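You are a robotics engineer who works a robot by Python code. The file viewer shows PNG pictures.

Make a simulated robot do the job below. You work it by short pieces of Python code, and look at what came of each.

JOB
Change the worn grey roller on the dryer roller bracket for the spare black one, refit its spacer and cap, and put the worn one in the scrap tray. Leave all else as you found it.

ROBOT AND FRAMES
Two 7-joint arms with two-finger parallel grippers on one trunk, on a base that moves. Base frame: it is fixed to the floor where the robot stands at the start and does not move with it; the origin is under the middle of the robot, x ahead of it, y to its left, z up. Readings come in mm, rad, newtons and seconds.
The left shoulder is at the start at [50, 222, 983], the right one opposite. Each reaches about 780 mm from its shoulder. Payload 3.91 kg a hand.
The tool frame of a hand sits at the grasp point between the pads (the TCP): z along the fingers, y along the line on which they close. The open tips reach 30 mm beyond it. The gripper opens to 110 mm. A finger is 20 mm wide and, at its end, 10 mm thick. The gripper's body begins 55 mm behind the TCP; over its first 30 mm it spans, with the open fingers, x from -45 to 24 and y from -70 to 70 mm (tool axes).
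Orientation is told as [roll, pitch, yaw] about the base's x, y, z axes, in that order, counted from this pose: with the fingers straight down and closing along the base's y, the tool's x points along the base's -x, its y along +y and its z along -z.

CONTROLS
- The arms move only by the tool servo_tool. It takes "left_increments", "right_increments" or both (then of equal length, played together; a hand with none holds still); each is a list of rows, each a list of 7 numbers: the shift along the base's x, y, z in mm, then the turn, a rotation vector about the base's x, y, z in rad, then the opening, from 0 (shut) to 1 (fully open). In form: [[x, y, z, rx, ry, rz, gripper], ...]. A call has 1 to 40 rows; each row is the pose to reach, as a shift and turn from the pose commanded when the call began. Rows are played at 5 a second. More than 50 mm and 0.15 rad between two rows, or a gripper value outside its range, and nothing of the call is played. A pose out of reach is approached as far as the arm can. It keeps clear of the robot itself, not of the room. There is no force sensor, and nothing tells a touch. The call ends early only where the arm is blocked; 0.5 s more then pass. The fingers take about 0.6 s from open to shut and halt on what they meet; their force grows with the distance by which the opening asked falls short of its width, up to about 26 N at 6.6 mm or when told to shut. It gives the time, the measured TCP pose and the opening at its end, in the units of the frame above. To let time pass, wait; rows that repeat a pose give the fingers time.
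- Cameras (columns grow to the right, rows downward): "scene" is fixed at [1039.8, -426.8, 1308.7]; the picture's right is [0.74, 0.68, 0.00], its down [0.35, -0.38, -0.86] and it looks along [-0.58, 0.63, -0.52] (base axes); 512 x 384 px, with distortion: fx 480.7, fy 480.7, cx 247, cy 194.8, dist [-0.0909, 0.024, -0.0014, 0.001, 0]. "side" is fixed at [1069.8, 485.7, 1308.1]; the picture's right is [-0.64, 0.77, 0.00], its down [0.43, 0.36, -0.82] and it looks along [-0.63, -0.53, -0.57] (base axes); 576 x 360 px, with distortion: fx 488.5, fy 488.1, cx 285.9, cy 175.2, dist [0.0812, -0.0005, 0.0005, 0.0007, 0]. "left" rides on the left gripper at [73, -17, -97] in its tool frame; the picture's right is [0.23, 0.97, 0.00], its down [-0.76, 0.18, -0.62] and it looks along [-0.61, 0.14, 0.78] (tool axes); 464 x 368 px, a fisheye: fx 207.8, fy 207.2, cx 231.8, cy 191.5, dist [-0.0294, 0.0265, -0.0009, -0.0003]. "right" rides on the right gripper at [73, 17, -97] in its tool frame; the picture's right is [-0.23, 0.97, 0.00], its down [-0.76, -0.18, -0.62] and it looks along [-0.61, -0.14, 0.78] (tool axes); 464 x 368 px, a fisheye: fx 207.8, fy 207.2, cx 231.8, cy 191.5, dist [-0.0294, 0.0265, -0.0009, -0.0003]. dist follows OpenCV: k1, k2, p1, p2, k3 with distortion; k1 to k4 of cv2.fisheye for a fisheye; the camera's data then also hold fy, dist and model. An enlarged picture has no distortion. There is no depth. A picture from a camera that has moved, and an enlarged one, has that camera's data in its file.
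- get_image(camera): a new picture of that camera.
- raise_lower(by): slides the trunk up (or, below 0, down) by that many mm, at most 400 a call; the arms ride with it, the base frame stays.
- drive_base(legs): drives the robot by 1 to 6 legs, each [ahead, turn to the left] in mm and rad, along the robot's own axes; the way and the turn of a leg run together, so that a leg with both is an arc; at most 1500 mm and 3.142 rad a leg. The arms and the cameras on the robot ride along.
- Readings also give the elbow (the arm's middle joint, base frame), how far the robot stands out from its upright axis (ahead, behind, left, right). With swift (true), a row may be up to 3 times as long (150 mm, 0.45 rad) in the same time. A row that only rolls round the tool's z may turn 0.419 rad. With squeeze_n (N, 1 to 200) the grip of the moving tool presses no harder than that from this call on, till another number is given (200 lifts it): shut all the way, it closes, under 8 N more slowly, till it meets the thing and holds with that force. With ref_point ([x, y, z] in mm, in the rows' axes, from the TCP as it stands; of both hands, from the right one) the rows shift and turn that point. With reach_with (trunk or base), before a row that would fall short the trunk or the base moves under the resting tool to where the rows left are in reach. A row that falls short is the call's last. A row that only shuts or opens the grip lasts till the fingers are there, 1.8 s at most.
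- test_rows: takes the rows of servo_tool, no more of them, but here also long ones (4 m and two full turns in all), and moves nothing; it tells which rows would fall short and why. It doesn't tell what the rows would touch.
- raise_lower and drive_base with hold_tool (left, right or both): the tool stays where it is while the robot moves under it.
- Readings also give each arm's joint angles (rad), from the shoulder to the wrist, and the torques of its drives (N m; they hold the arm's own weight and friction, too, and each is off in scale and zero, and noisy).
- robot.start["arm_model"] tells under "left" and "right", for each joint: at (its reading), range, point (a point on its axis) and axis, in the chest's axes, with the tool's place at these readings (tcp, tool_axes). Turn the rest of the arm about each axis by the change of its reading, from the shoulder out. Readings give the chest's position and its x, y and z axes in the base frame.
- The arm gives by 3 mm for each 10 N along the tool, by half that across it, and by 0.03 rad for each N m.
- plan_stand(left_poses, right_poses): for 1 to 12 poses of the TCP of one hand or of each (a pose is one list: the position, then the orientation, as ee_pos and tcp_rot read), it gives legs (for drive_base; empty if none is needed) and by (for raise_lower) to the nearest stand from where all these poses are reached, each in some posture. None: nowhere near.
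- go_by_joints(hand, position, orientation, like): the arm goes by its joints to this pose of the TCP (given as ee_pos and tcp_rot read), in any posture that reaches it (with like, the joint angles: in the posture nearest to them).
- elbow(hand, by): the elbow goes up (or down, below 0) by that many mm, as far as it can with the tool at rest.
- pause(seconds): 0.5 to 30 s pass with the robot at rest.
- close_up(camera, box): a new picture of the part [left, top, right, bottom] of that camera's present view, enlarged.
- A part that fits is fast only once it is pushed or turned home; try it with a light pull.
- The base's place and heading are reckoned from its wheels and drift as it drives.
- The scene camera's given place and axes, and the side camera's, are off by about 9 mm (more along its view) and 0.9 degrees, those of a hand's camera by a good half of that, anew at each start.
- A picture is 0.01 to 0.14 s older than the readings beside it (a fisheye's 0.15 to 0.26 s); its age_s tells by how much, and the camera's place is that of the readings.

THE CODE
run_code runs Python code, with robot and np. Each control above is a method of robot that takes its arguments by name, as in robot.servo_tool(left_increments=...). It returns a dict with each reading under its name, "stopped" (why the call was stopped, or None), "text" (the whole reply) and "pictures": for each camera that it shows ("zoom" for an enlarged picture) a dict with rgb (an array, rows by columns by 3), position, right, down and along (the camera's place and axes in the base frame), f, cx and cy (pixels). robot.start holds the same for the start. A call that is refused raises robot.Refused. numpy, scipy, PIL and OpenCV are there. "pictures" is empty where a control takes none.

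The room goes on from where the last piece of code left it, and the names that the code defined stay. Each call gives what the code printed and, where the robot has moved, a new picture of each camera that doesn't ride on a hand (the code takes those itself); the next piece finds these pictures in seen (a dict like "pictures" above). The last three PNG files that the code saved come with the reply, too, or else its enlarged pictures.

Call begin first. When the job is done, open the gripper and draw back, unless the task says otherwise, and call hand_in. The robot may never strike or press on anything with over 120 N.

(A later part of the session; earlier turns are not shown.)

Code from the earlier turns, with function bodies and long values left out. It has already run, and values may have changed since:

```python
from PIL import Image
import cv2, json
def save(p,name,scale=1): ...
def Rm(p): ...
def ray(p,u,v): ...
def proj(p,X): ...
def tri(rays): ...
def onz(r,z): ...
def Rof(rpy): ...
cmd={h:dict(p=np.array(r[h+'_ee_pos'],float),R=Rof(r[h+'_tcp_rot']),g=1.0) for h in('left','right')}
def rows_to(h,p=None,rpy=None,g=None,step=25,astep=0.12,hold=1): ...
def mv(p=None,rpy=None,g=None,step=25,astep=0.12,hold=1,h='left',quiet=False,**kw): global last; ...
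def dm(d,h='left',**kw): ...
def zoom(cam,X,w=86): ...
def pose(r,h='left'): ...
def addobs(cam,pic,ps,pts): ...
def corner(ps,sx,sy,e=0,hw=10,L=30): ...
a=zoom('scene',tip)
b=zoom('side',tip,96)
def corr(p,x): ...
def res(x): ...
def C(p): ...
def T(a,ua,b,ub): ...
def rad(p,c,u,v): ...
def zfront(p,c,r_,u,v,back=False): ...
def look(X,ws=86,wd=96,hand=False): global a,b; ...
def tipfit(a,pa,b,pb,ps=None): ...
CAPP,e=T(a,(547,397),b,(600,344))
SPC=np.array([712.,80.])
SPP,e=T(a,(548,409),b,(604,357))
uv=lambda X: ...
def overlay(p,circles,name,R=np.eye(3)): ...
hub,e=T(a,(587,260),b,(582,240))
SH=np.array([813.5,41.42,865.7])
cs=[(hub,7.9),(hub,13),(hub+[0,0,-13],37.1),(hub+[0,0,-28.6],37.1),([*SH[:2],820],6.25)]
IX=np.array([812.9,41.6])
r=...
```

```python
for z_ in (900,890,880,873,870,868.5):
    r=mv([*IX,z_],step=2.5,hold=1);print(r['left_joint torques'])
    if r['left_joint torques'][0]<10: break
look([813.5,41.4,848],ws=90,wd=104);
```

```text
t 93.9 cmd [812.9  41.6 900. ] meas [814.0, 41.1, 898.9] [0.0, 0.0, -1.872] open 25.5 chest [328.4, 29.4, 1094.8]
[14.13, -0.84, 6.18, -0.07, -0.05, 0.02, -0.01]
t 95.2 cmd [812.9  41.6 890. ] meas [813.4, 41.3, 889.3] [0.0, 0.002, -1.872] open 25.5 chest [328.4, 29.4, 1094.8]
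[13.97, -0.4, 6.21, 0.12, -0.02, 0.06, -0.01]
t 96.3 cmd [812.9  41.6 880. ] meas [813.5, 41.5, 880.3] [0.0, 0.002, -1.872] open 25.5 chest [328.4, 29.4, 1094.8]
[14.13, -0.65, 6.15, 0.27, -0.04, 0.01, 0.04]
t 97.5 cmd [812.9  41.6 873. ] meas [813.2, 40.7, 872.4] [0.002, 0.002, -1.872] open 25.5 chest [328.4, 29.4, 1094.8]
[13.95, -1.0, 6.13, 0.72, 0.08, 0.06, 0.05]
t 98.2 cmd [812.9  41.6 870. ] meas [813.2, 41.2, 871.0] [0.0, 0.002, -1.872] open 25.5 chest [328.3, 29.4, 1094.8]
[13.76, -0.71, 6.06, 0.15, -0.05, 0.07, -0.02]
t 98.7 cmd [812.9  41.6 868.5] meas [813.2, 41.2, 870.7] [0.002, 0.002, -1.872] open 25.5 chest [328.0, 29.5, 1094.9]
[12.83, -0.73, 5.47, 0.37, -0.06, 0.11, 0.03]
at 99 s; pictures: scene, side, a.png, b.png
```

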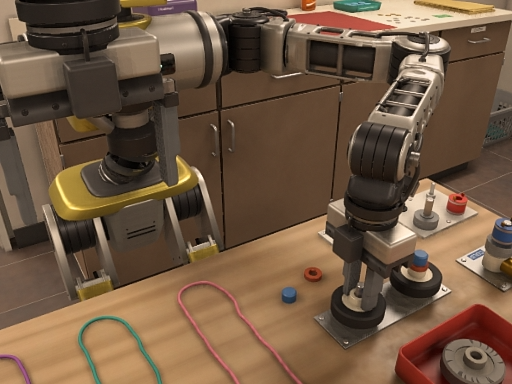

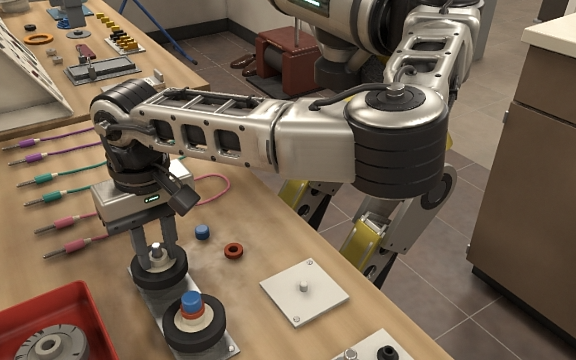

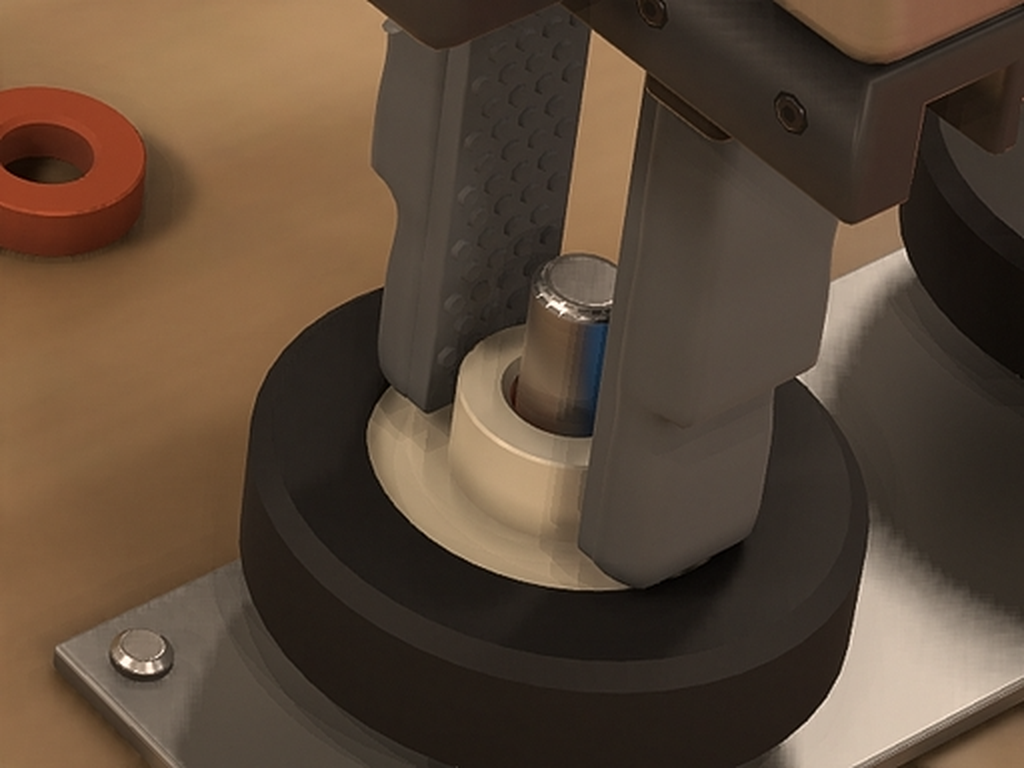

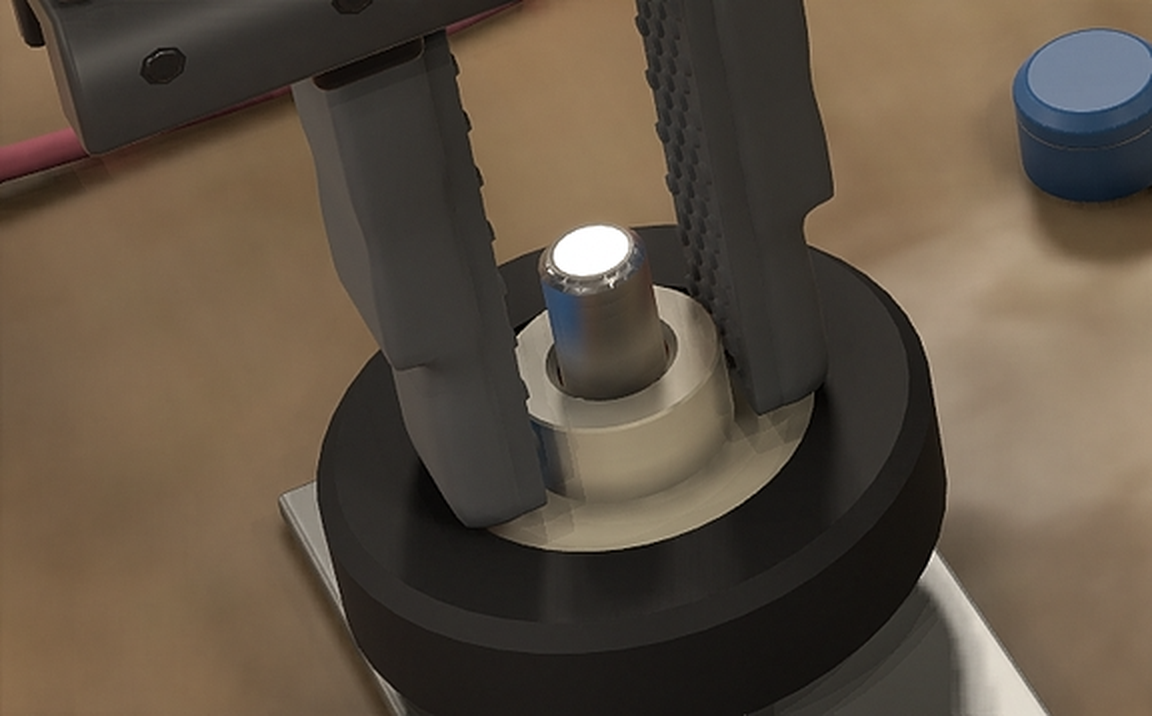

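```python
mv([*IX,869.8],hold=0)
mv(g=0.38,hold=2)
mv([*IX,920],step=10)
mv([*SPP[:2],915])
look([813.5,41.4,848],ws=90,wd=104)
overlay(b,[([813.6,41.4,848.15],13),([813.6,41.4,848.15],7.9),([813.6,41.4,835.3],37.1)],'c.png')
r=mv([*SPP[:2],845],step=15,hold=0)
r=mv([*SPP[:2],831],step=4,hold=2)
look([*SPC,808]);
```

```text
t 99.1 cmd [812.9  41.6 869.8] meas [813.2, 41.2, 870.7] [0.002, 0.002, -1.872] open 25.5 chest [328.2, 29.4, 1094.8]
t 100.3 cmd [812.9  41.6 869.8] meas [813.2, 41.3, 870.7] [0.002, 0.002, -1.872] open 41.3 chest [328.3, 29.4, 1094.8]
t 102.2 cmd [812.9  41.6 920. ] meas [813.3, 41.8, 918.9] [0.002, 0.002, -1.872] open 41.3 chest [328.7, 29.8, 1092.4]
t 103.8 cmd [712.07  79.06 915.  ] meas [713.1, 78.8, 914.9] [0.002, 0.002, -1.872] open 41.3 chest [328.5, 29.9, 1092.4]
t 105.1 cmd [712.07  79.06 845.  ] meas [711.3, 77.7, 844.0] [0.0, 0.002, -1.872] open 41.3 chest [328.5, 29.9, 1092.4]
t 106.4 cmd [712.07  79.06 831.  ] meas [712.1, 79.1, 830.1] [0.002, 0.002, -1.872] open 41.3 chest [328.4, 30.9, 1091.7]
at 106 s; pictures: scene, side, c.png, a.png, b.png
```

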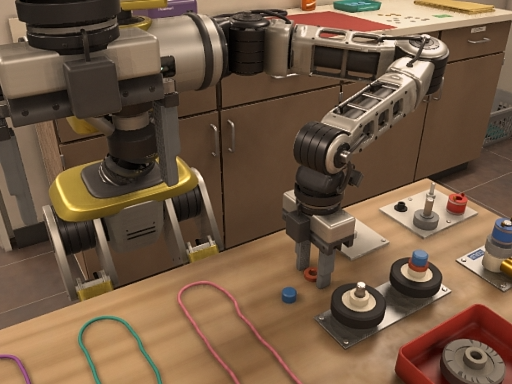

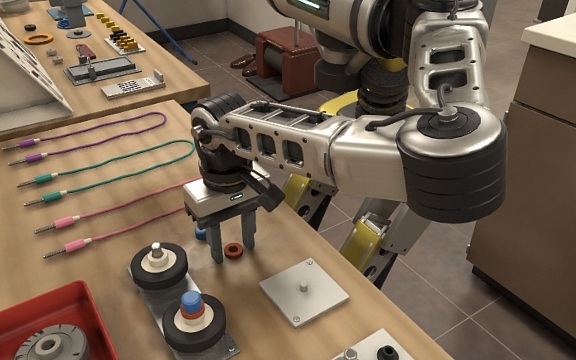

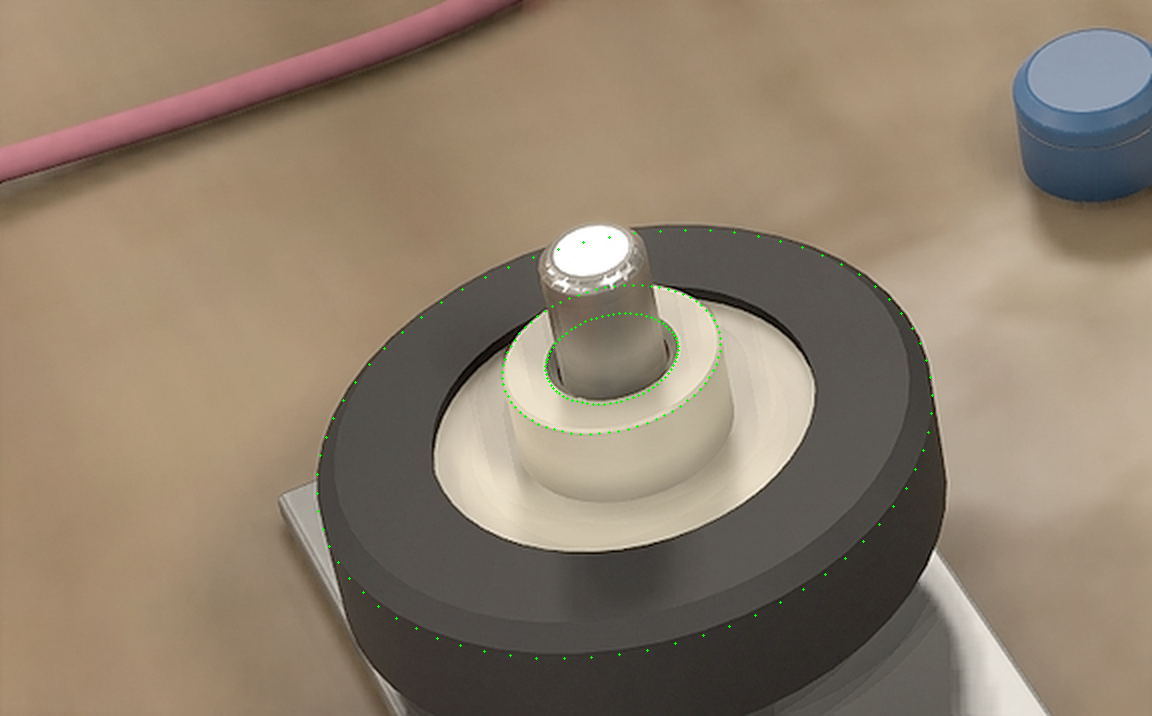

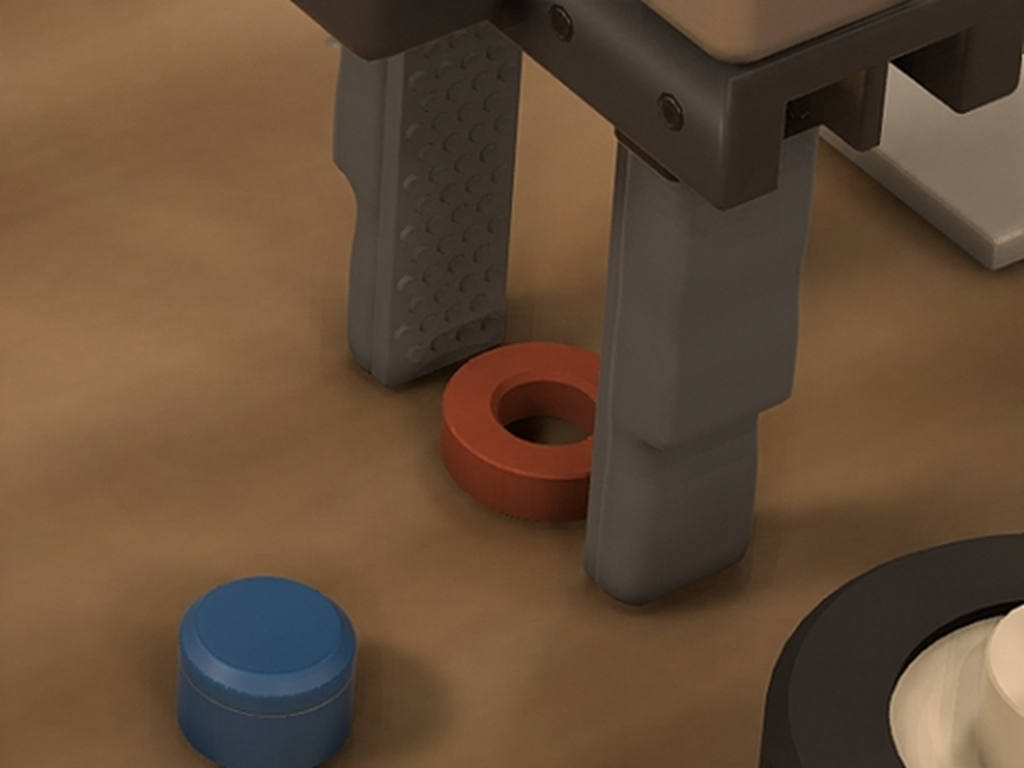

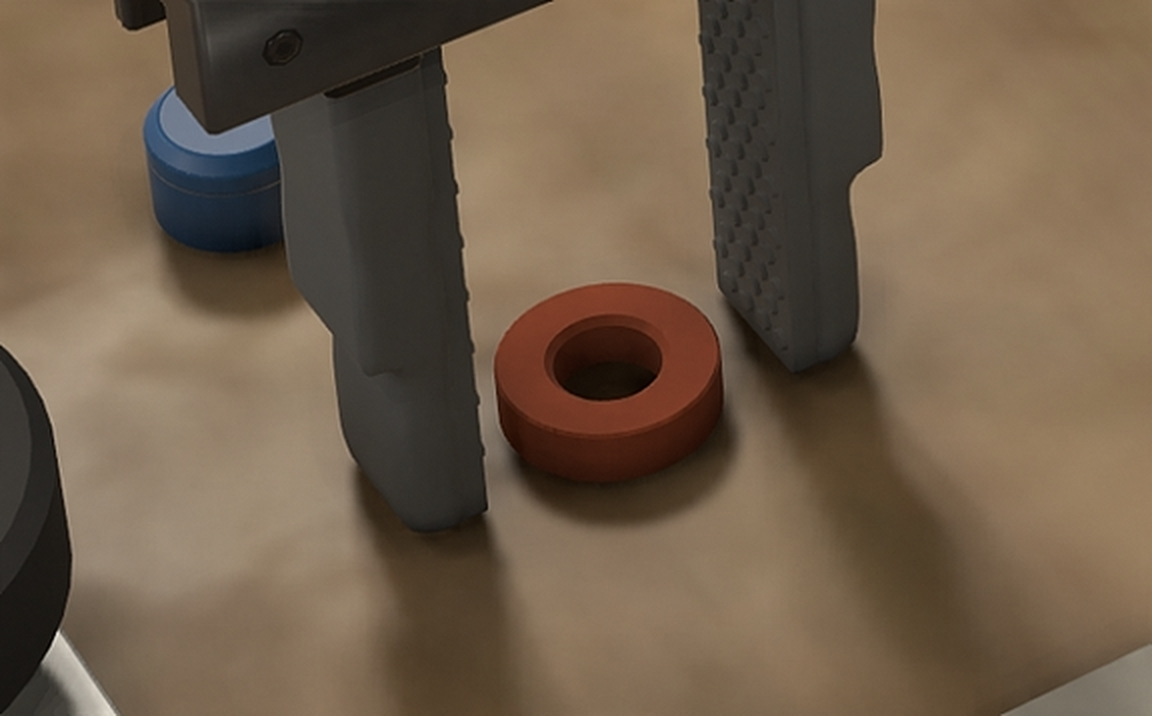

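```python
t=tipfit(a,{(-1,-1):(388,388),(-1,1):(585,570)},b,{(1,1):(487,511),(1,-1):(795,373),(-1,-1):(720,289)})
r=mv(g=0.0,hold=3)
mv([*SPP[:2],915],step=14)
mv([813.3,41.5,915],step=20)
r=mv([813.3,41.5,901],step=5,hold=3)
look([813.5,41.4,866]);
```

```text
true TCP [711.83  78.55 829.77] minus meas [-0.27 -0.55 -0.33  0.19] minus cmd [-0.24 -0.51 -1.23] res 0.7882682434025128
t 107.6 cmd [712.07  79.06 831.  ] meas [712.1, 79.1, 830.0] [0.002, 0.002, -1.872] open 27.0 chest [328.4, 30.9, 1091.7]
t 109.2 cmd [712.07  79.06 915.  ] meas [710.2, 79.4, 915.3] [0.0, 0.0, -1.872] open 27.0 chest [328.3, 30.9, 1091.7]
t 110.9 cmd [813.3  41.5 915. ] meas [812.8, 40.3, 913.8] [0.002, 0.002, -1.872] open 27.0 chest [328.3, 30.8, 1089.0]
t 112.2 cmd [813.3  41.5 901. ] meas [812.8, 40.9, 901.9] [0.002, 0.002, -1.872] open 27.0 chest [328.3, 30.8, 1089.0]
at 112 s; pictures: scene, side, a.png, b.png
```

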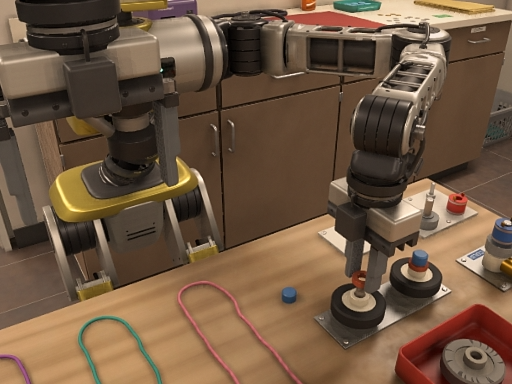

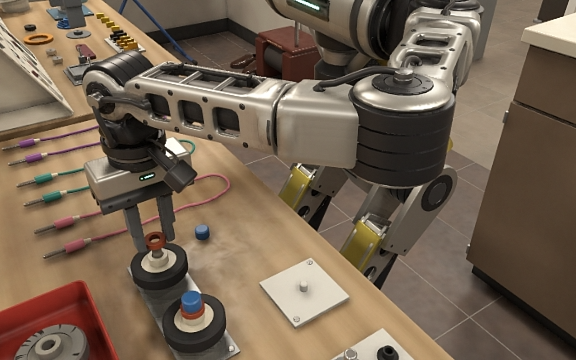

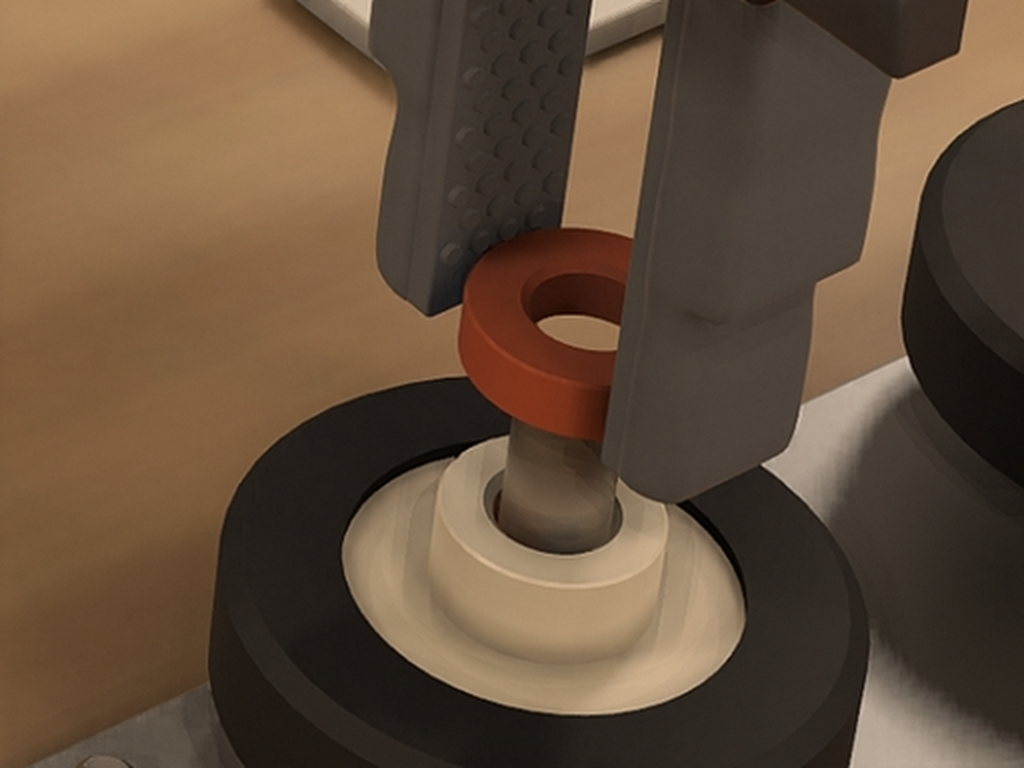

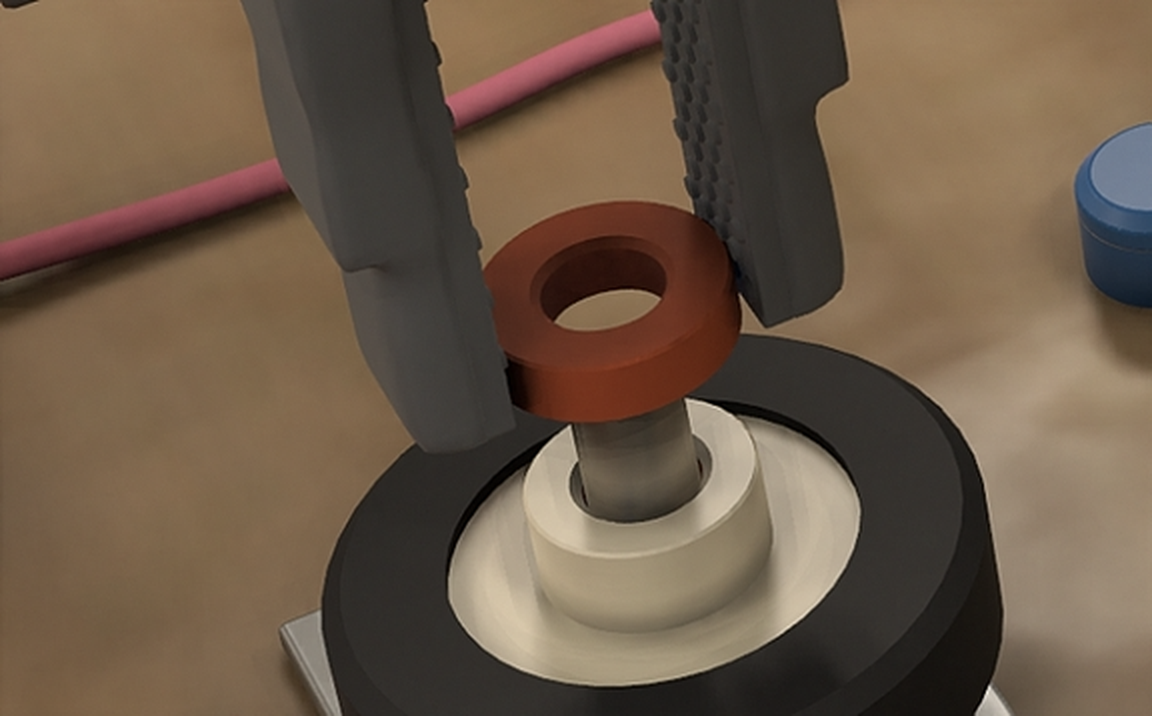

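```python
sp,e=T(a,(587,305),b,(599,283));print(sp,e)
print('hub',T(a,(552,508),b,(640,476)))
d=SH[:2]-sp[:2];print(d)
assert np.linalg.norm(d)<2
IX=cmd['left']['p'][:2]+d
off=901-sp[2]
r=mv([*IX,901]);print(r['left_joint torques'])
for z_ in (896,893,886,856.3+off+1,856.3+off-0.5):
    r=mv([*IX,z_],step=1.5,hold=1);print(r['left_joint torques'])
    if r['left_joint torques'][0]<11: break
look([813.5,41.4,858]);
```

```text
[813.87  41.75 877.92] [0.16225937242872981, 0.1622593724287055]
hub (array([813.37,  41.05, 848.01]), [0.016336425402153555, 0.016336425402219006])
[-0.37 -0.33]
t 112.7 cmd [812.93  41.17 901.  ] meas [812.9, 41.0, 902.1] [0.002, 0.002, -1.872] open 27.0 chest [328.3, 30.8, 1089.0]
[13.91, -0.44, 5.96, -0.12, 0.02, -0.02, 0.01]
t 113.8 cmd [812.93  41.17 896.  ] meas [813.2, 40.3, 896.2] [0.002, 0.002, -1.872] open 27.0 chest [328.4, 30.2, 1091.9]
[13.58, -0.51, 6.11, 0.01, -0.01, -0.01, 0.02]
t 114.5 cmd [812.93  41.17 893.  ] meas [812.6, 41.9, 891.4] [0.0, 0.002, -1.872] open 27.0 chest [328.4, 30.2, 1091.9]
[13.57, -0.76, 5.91, 0.21, -0.05, 0.07, 0.04]
t 115.8 cmd [812.93  41.17 886.  ] meas [813.2, 40.5, 885.1] [0.002, 0.002, -1.872] open 27.0 chest [328.4, 30.2, 1091.9]
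[13.55, -0.87, 5.95, 0.05, 0.0, 0.0, 0.01]
t 116.9 cmd [812.93  41.17 880.38] meas [812.8, 39.7, 880.0] [0.002, 0.002, -1.872] open 27.0 chest [328.4, 30.2, 1091.9]
[13.69, -0.65, 5.88, 0.18, 0.02, 0.01, 0.01]
t 117.4 cmd [812.93  41.17 878.88] meas [812.6, 39.7, 879.4] [0.002, 0.002, -1.872] open 27.0 chest [328.2, 30.2, 1092.0]
[12.71, -1.07, 5.34, -0.02, 0.01, 0.05, -0.01]
at 117 s; pictures: scene, side, a.png, b.png
```

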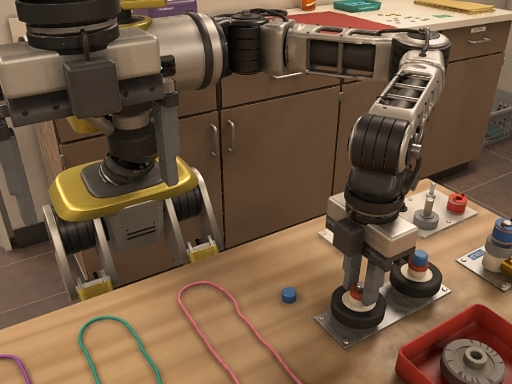

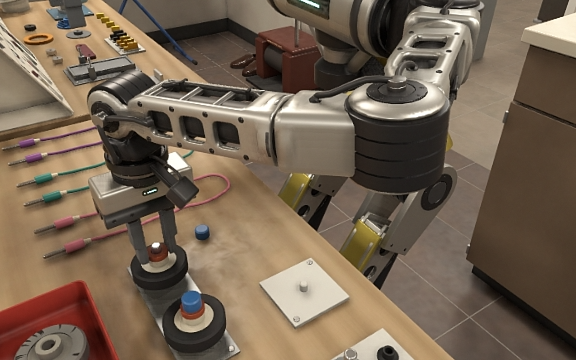

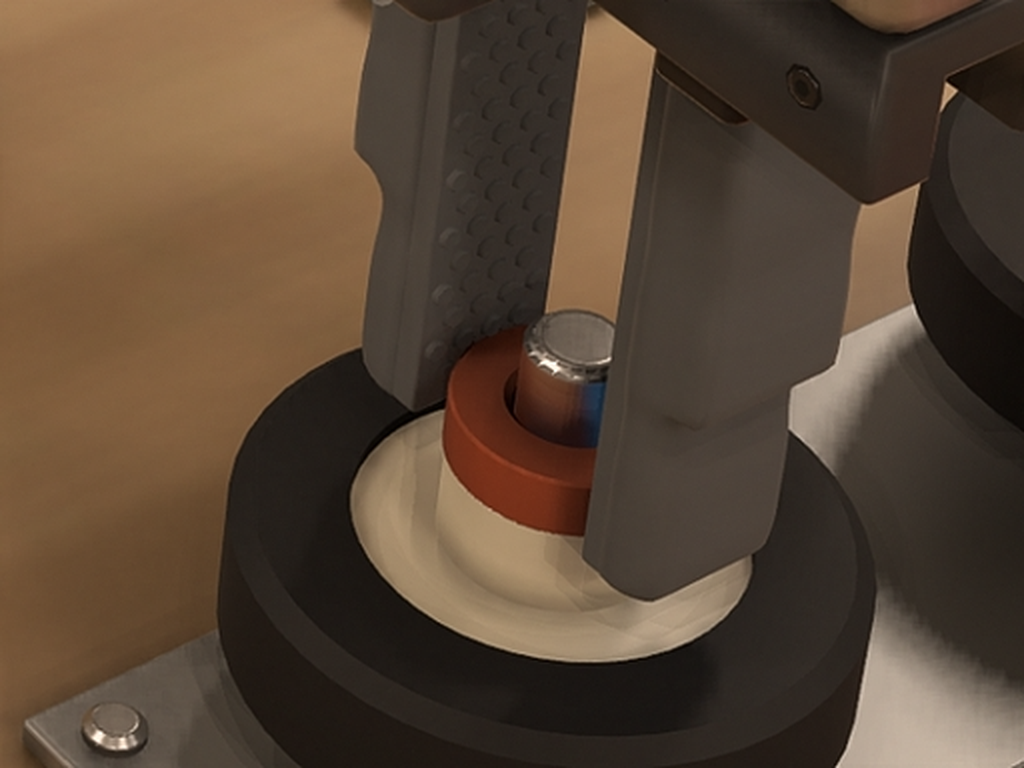

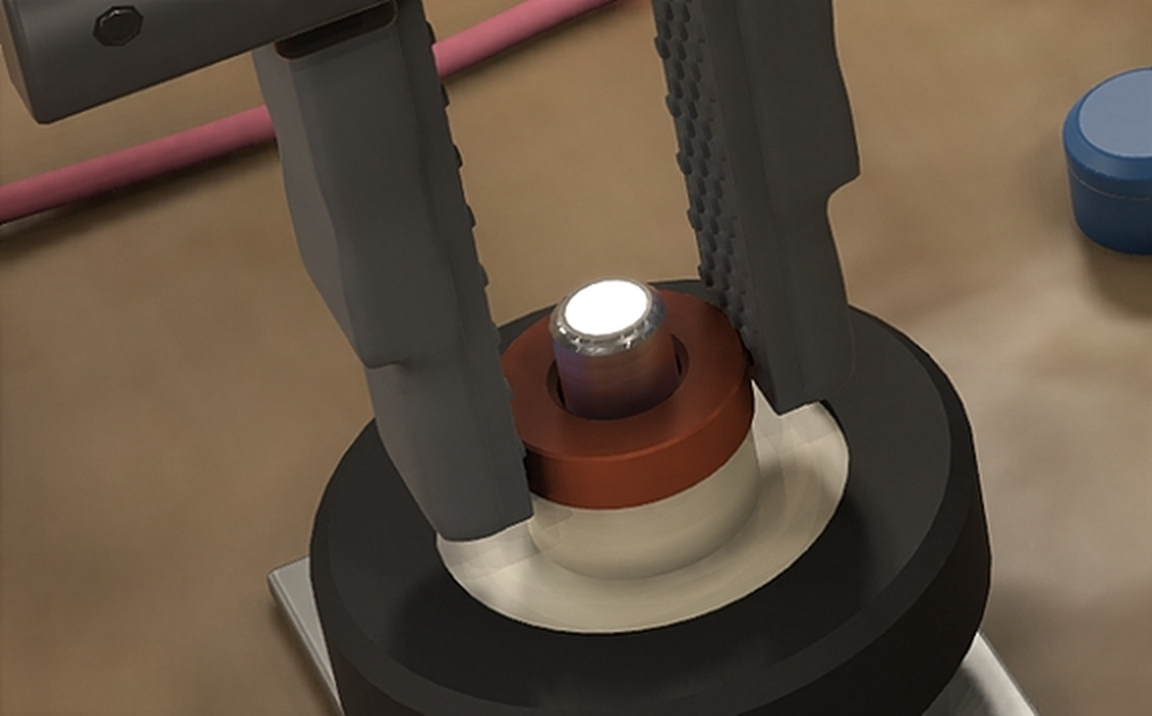

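```python
dm([0,0,0.7],hold=0)
mv(g=0.38,hold=2)
mv([*IX,915],step=10)
mv([*CAPP[:2],912],g=0.34)
r=mv([*CAPP[:2],848],step=15,hold=0)
r=mv([*CAPP[:2],832.6],step=4,hold=2)
look([*CAPP[:2],812]);
```

```text
t 117.8 cmd [812.93  41.17 879.58] meas [812.6, 39.7, 879.4] [0.0, 0.002, -1.872] open 27.0 chest [328.3, 30.2, 1091.9]
t 118.8 cmd [812.93  41.17 879.58] meas [812.6, 39.7, 879.4] [0.0, 0.002, -1.872] open 42.2 chest [328.4, 30.2, 1091.9]
t 120.0 cmd [812.93  41.17 915.  ] meas [813.0, 39.7, 915.7] [0.0, 0.002, -1.872] open 42.2 chest [328.4, 30.2, 1091.9]
t 121.4 cmd [714.95  14.42 912.  ] meas [714.4, 15.4, 912.2] [0.003, 0.002, -1.872] open 37.1 chest [327.9, 30.5, 1096.1]
t 122.8 cmd [714.95  14.42 848.  ] meas [714.3, 15.0, 847.0] [0.002, 0.0, -1.872] open 37.1 chest [327.5, 29.7, 1088.0]
t 124.1 cmd [714.95  14.42 832.6 ] meas [715.1, 13.5, 832.2] [0.002, 0.002, -1.872] open 37.1 chest [327.5, 29.7, 1088.0]
at 124 s; pictures: scene, side, a.png, b.png
```

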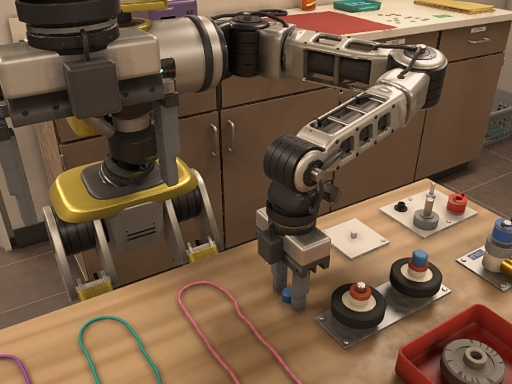

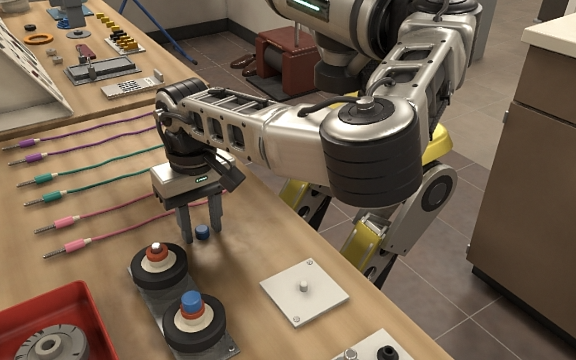

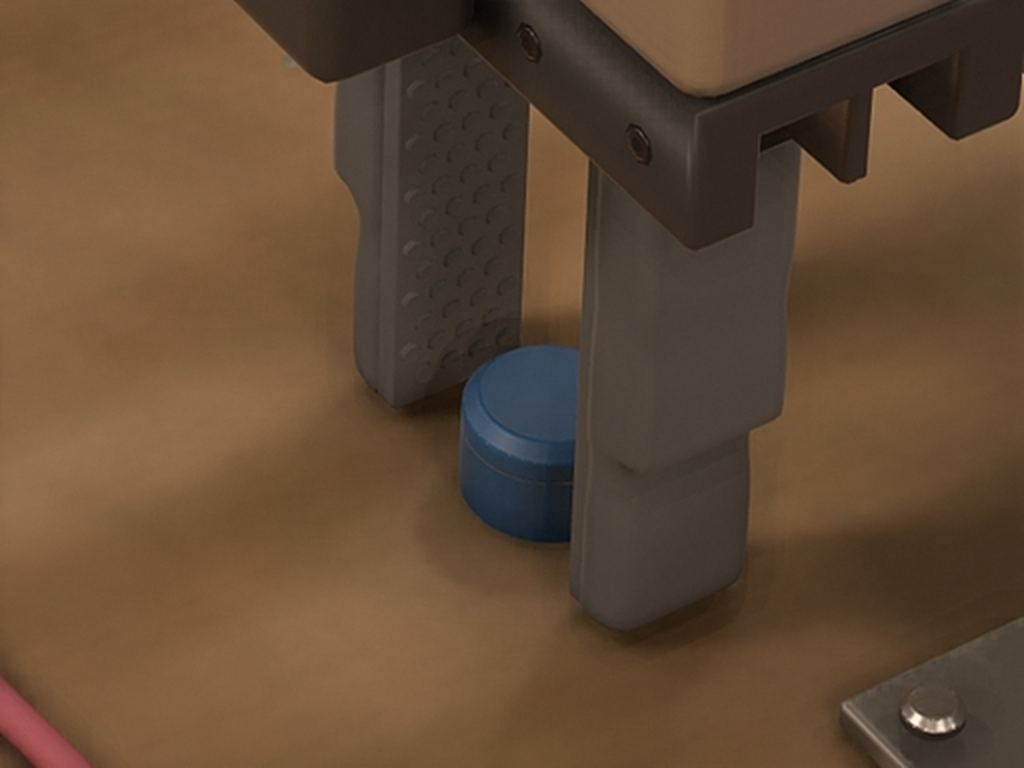

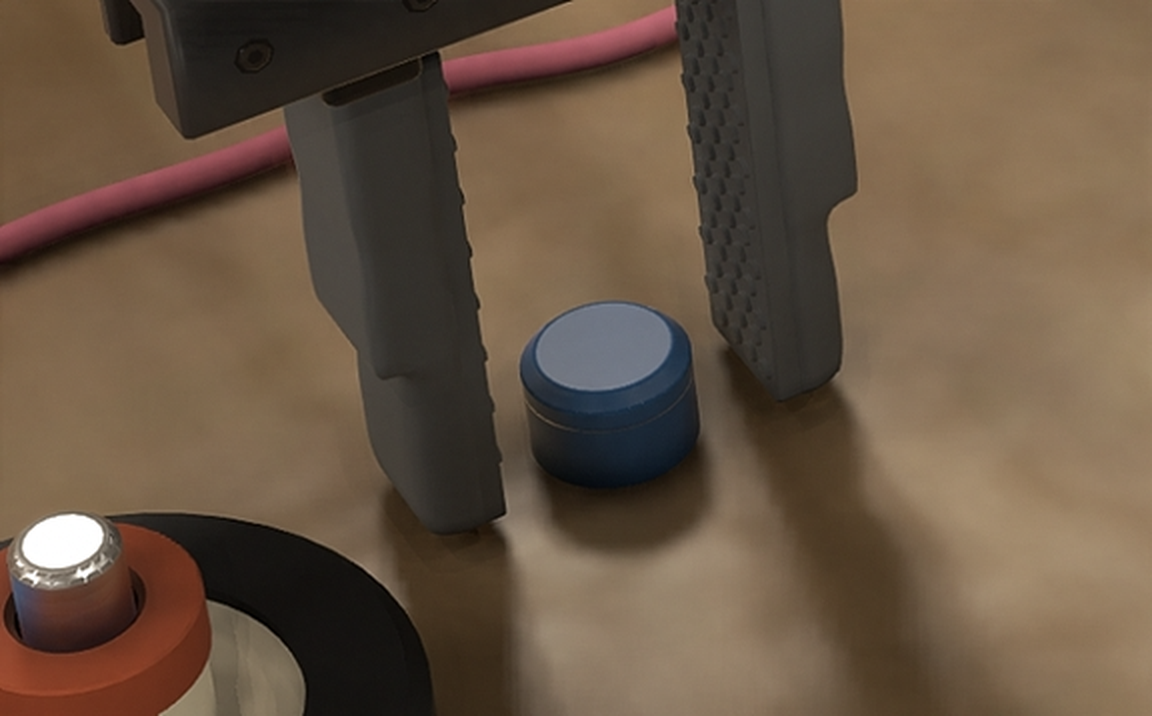

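```python
t=tipfit(a,{(-1,-1):(394,408),(-1,1):(569,590)},b,{(1,1):(506,513),(1,-1):(780,401),(-1,-1):(712,324)})
r=mv(g=0.0,hold=3)
mv([*CAPP[:2],918],step=14)
mv([813.2,41.4,918],step=20)
r=mv([813.2,41.4,902],step=5,hold=3)
look([813.5,41.4,868]);
```

```text
true TCP [714.48  13.89 831.43] minus meas [-0.62  0.39 -0.77 -0.01] minus cmd [-0.47 -0.53 -1.17] res 0.8737191815620236
t 125.3 cmd [714.95  14.42 832.6 ] meas [715.1, 13.5, 832.1] [0.002, 0.002, -1.872] open 21.0 chest [327.5, 29.7, 1088.0]
t 127.2 cmd [714.95  14.42 918.  ] meas [714.0, 14.2, 918.0] [0.002, 0.002, -1.872] open 21.0 chest [327.5, 30.0, 1098.0]
t 128.8 cmd [813.2  41.4 918. ] meas [813.9, 40.9, 918.9] [0.0, 0.002, -1.872] open 21.0 chest [327.6, 30.0, 1098.0]
t 130.3 cmd [813.2  41.4 902. ] meas [814.3, 41.4, 901.6] [0.002, 0.002, -1.872] open 21.0 chest [327.6, 30.0, 1098.0]
at 130 s; pictures: scene, side, a.png, b.png
```

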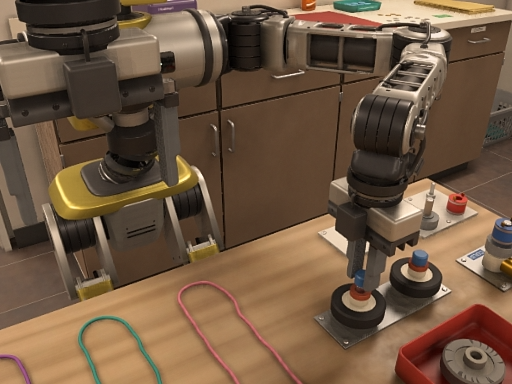

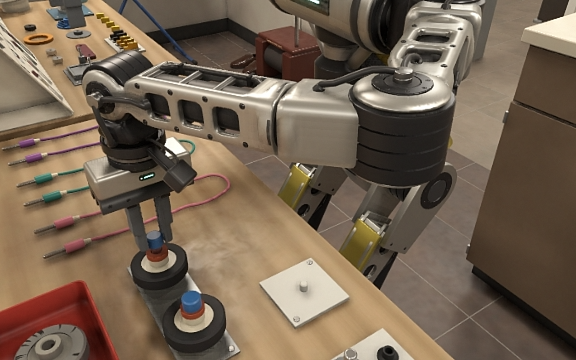

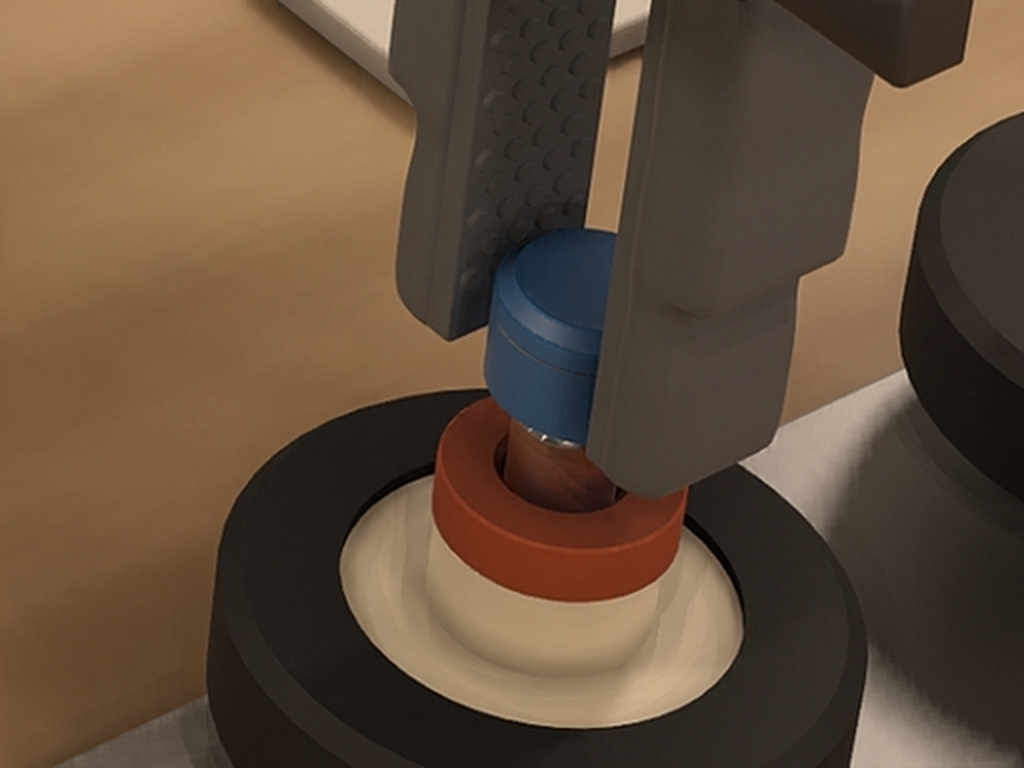

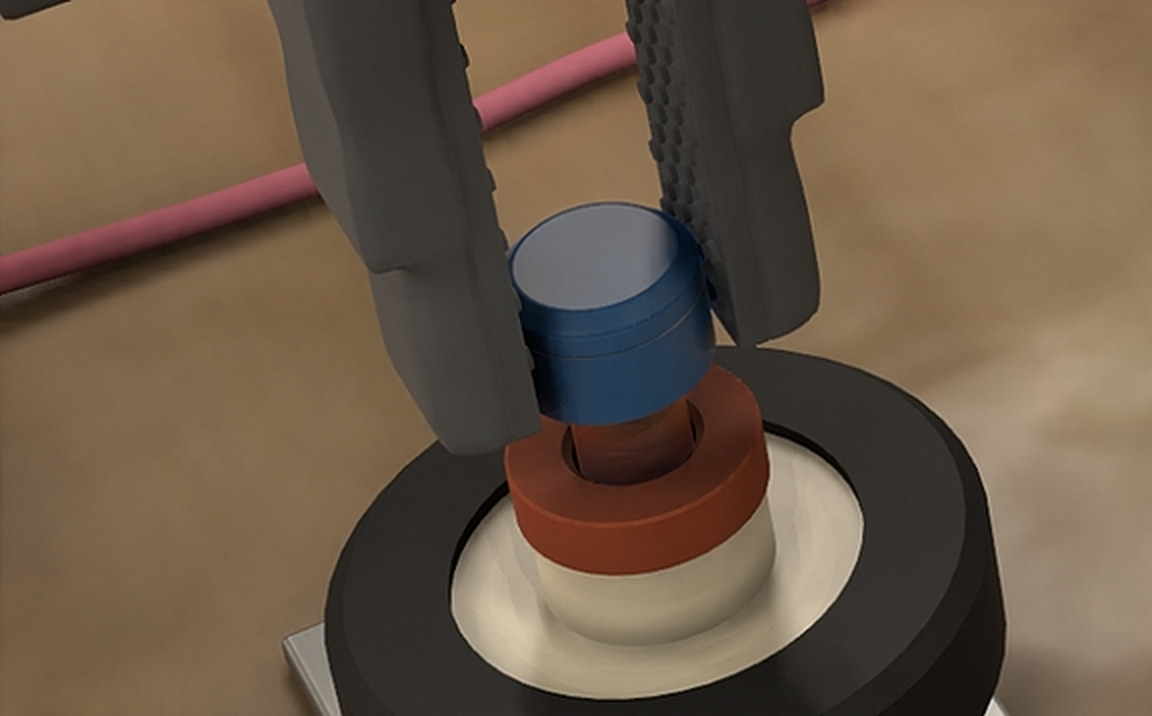

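```python
cp,e=T(a,(597,279),b,(594,256));print(cp,e)
print(rad(a,SH,487,350),rad(b,SH,713,315),zfront(b,SH,11,610,425),zfront(a,SH,11,570,443))
cs=[(cp,8.7),(cp+[0,0,-14.7],11.05)]
overlay(a,cs,'a.png');overlay(b,cs,'b.png')
```

```text
[814.27  42.07 883.86] [0.1149457539559165, 0.11494575395581273]
9.826506347798016 -10.94452575506719 868.238599736602 869.0337750168728
at 130 s; pictures: a.png, b.png
```

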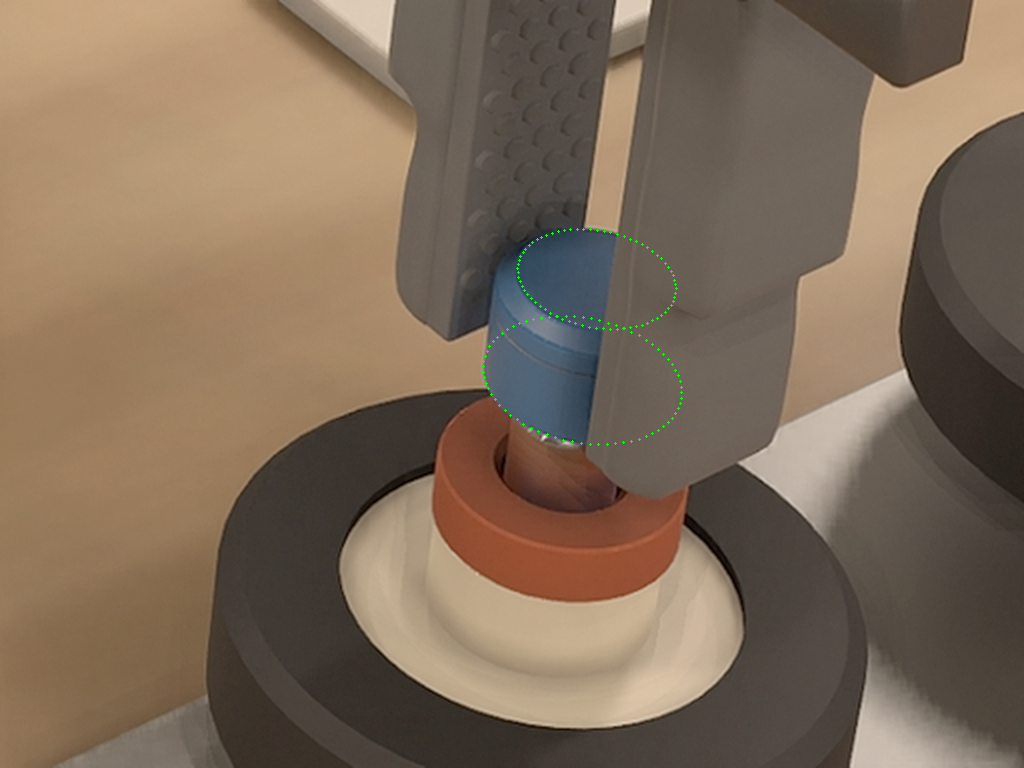

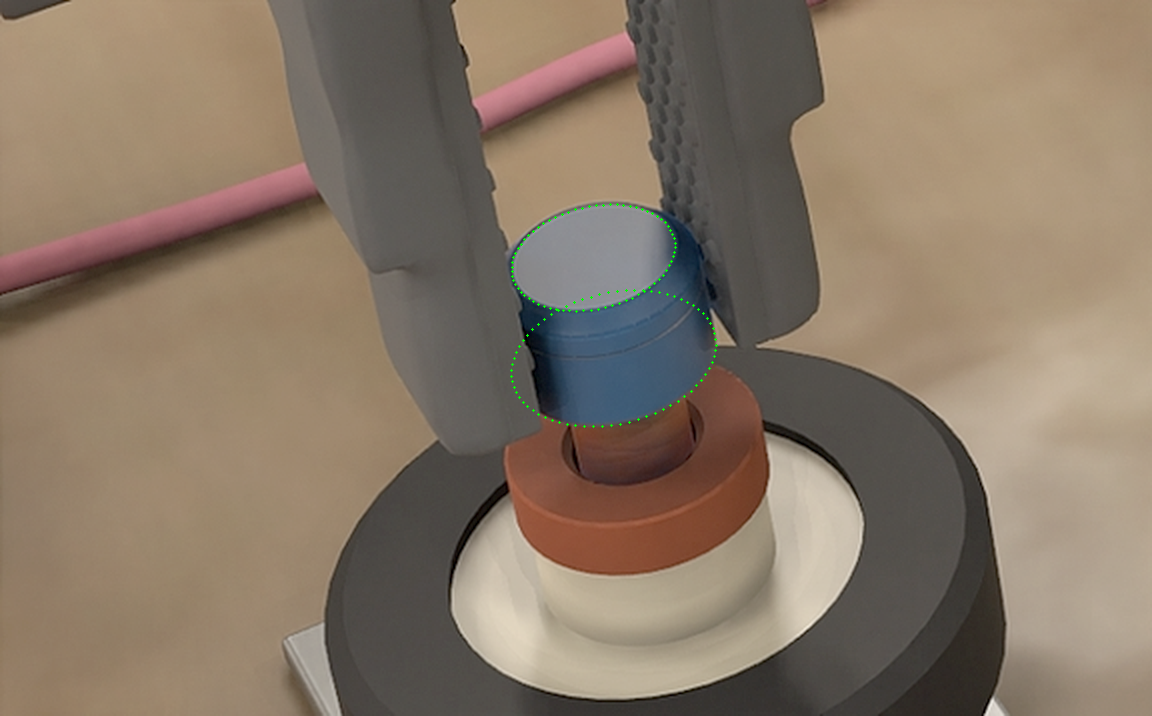

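```python
IX=cmd['left']['p'][:2]+SH[:2]-cp[:2]
r=mv([*IX,902]);print(r['left_joint torques'])
for z_ in (898,895,892.5,890.5,889,887.5):
    r=mv([*IX,z_],step=1.0,hold=1);print(r['left_joint torques'])
    if r['left_joint torques'][0]<8: break
look([813.5,41.4,862]);
cs=[([813.5,41.42,871.6],8.7),([813.5,41.42,856.9],11.05)]
overlay(a,cs,'a.png');overlay(b,cs,'b.png')
```

```text
t 130.8 cmd [812.43  40.75 902.  ] meas [812.8, 41.0, 901.6] [0.002, 0.002, -1.872] open 21.0 chest [327.6, 30.0, 1098.0]
[13.59, -0.98, 5.96, 0.29, 0.04, -0.02, -0.01]
t 131.9 cmd [812.43  40.75 898.  ] meas [813.0, 40.4, 896.9] [0.002, 0.002, -1.872] open 21.0 chest [327.6, 30.0, 1098.0]
[13.54, -0.55, 6.02, 0.32, 0.0, -0.02, 0.01]
t 132.9 cmd [812.43  40.75 895.  ] meas [813.6, 41.6, 894.1] [0.0, 0.002, -1.872] open 21.0 chest [328.1, 30.4, 1100.4]
[13.87, -0.51, 6.05, 0.29, 0.03, -0.03, 0.03]
t 133.7 cmd [812.43  40.75 892.5 ] meas [813.7, 39.0, 892.0] [0.0, 0.002, -1.872] open 21.0 chest [328.1, 30.4, 1100.3]
[13.53, -0.29, 5.91, 0.64, -0.05, 0.03, 0.04]
t 134.4 cmd [812.43  40.75 890.5 ] meas [812.8, 40.2, 889.9] [0.0, 0.002, -1.872] open 21.0 chest [328.1, 30.4, 1100.3]
[13.55, -0.86, 5.93, 0.21, 0.01, -0.01, 0.0]
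t 135.1 cmd [812.43  40.75 889.  ] meas [811.3, 40.9, 888.4] [0.002, 0.002, -1.872] open 21.0 chest [328.1, 30.4, 1100.3]
[13.57, -0.81, 5.98, 0.24, 0.01, -0.01, 0.01]
t 135.8 cmd [812.43  40.75 887.5 ] meas [811.3, 40.8, 888.2] [0.002, 0.002, -1.872] open 21.0 chest [327.7, 30.5, 1100.4]
[11.67, -1.06, 4.92, 0.08, 0.02, 0.13, -0.03]
at 136 s; pictures: scene, side, a.png, b.png
```

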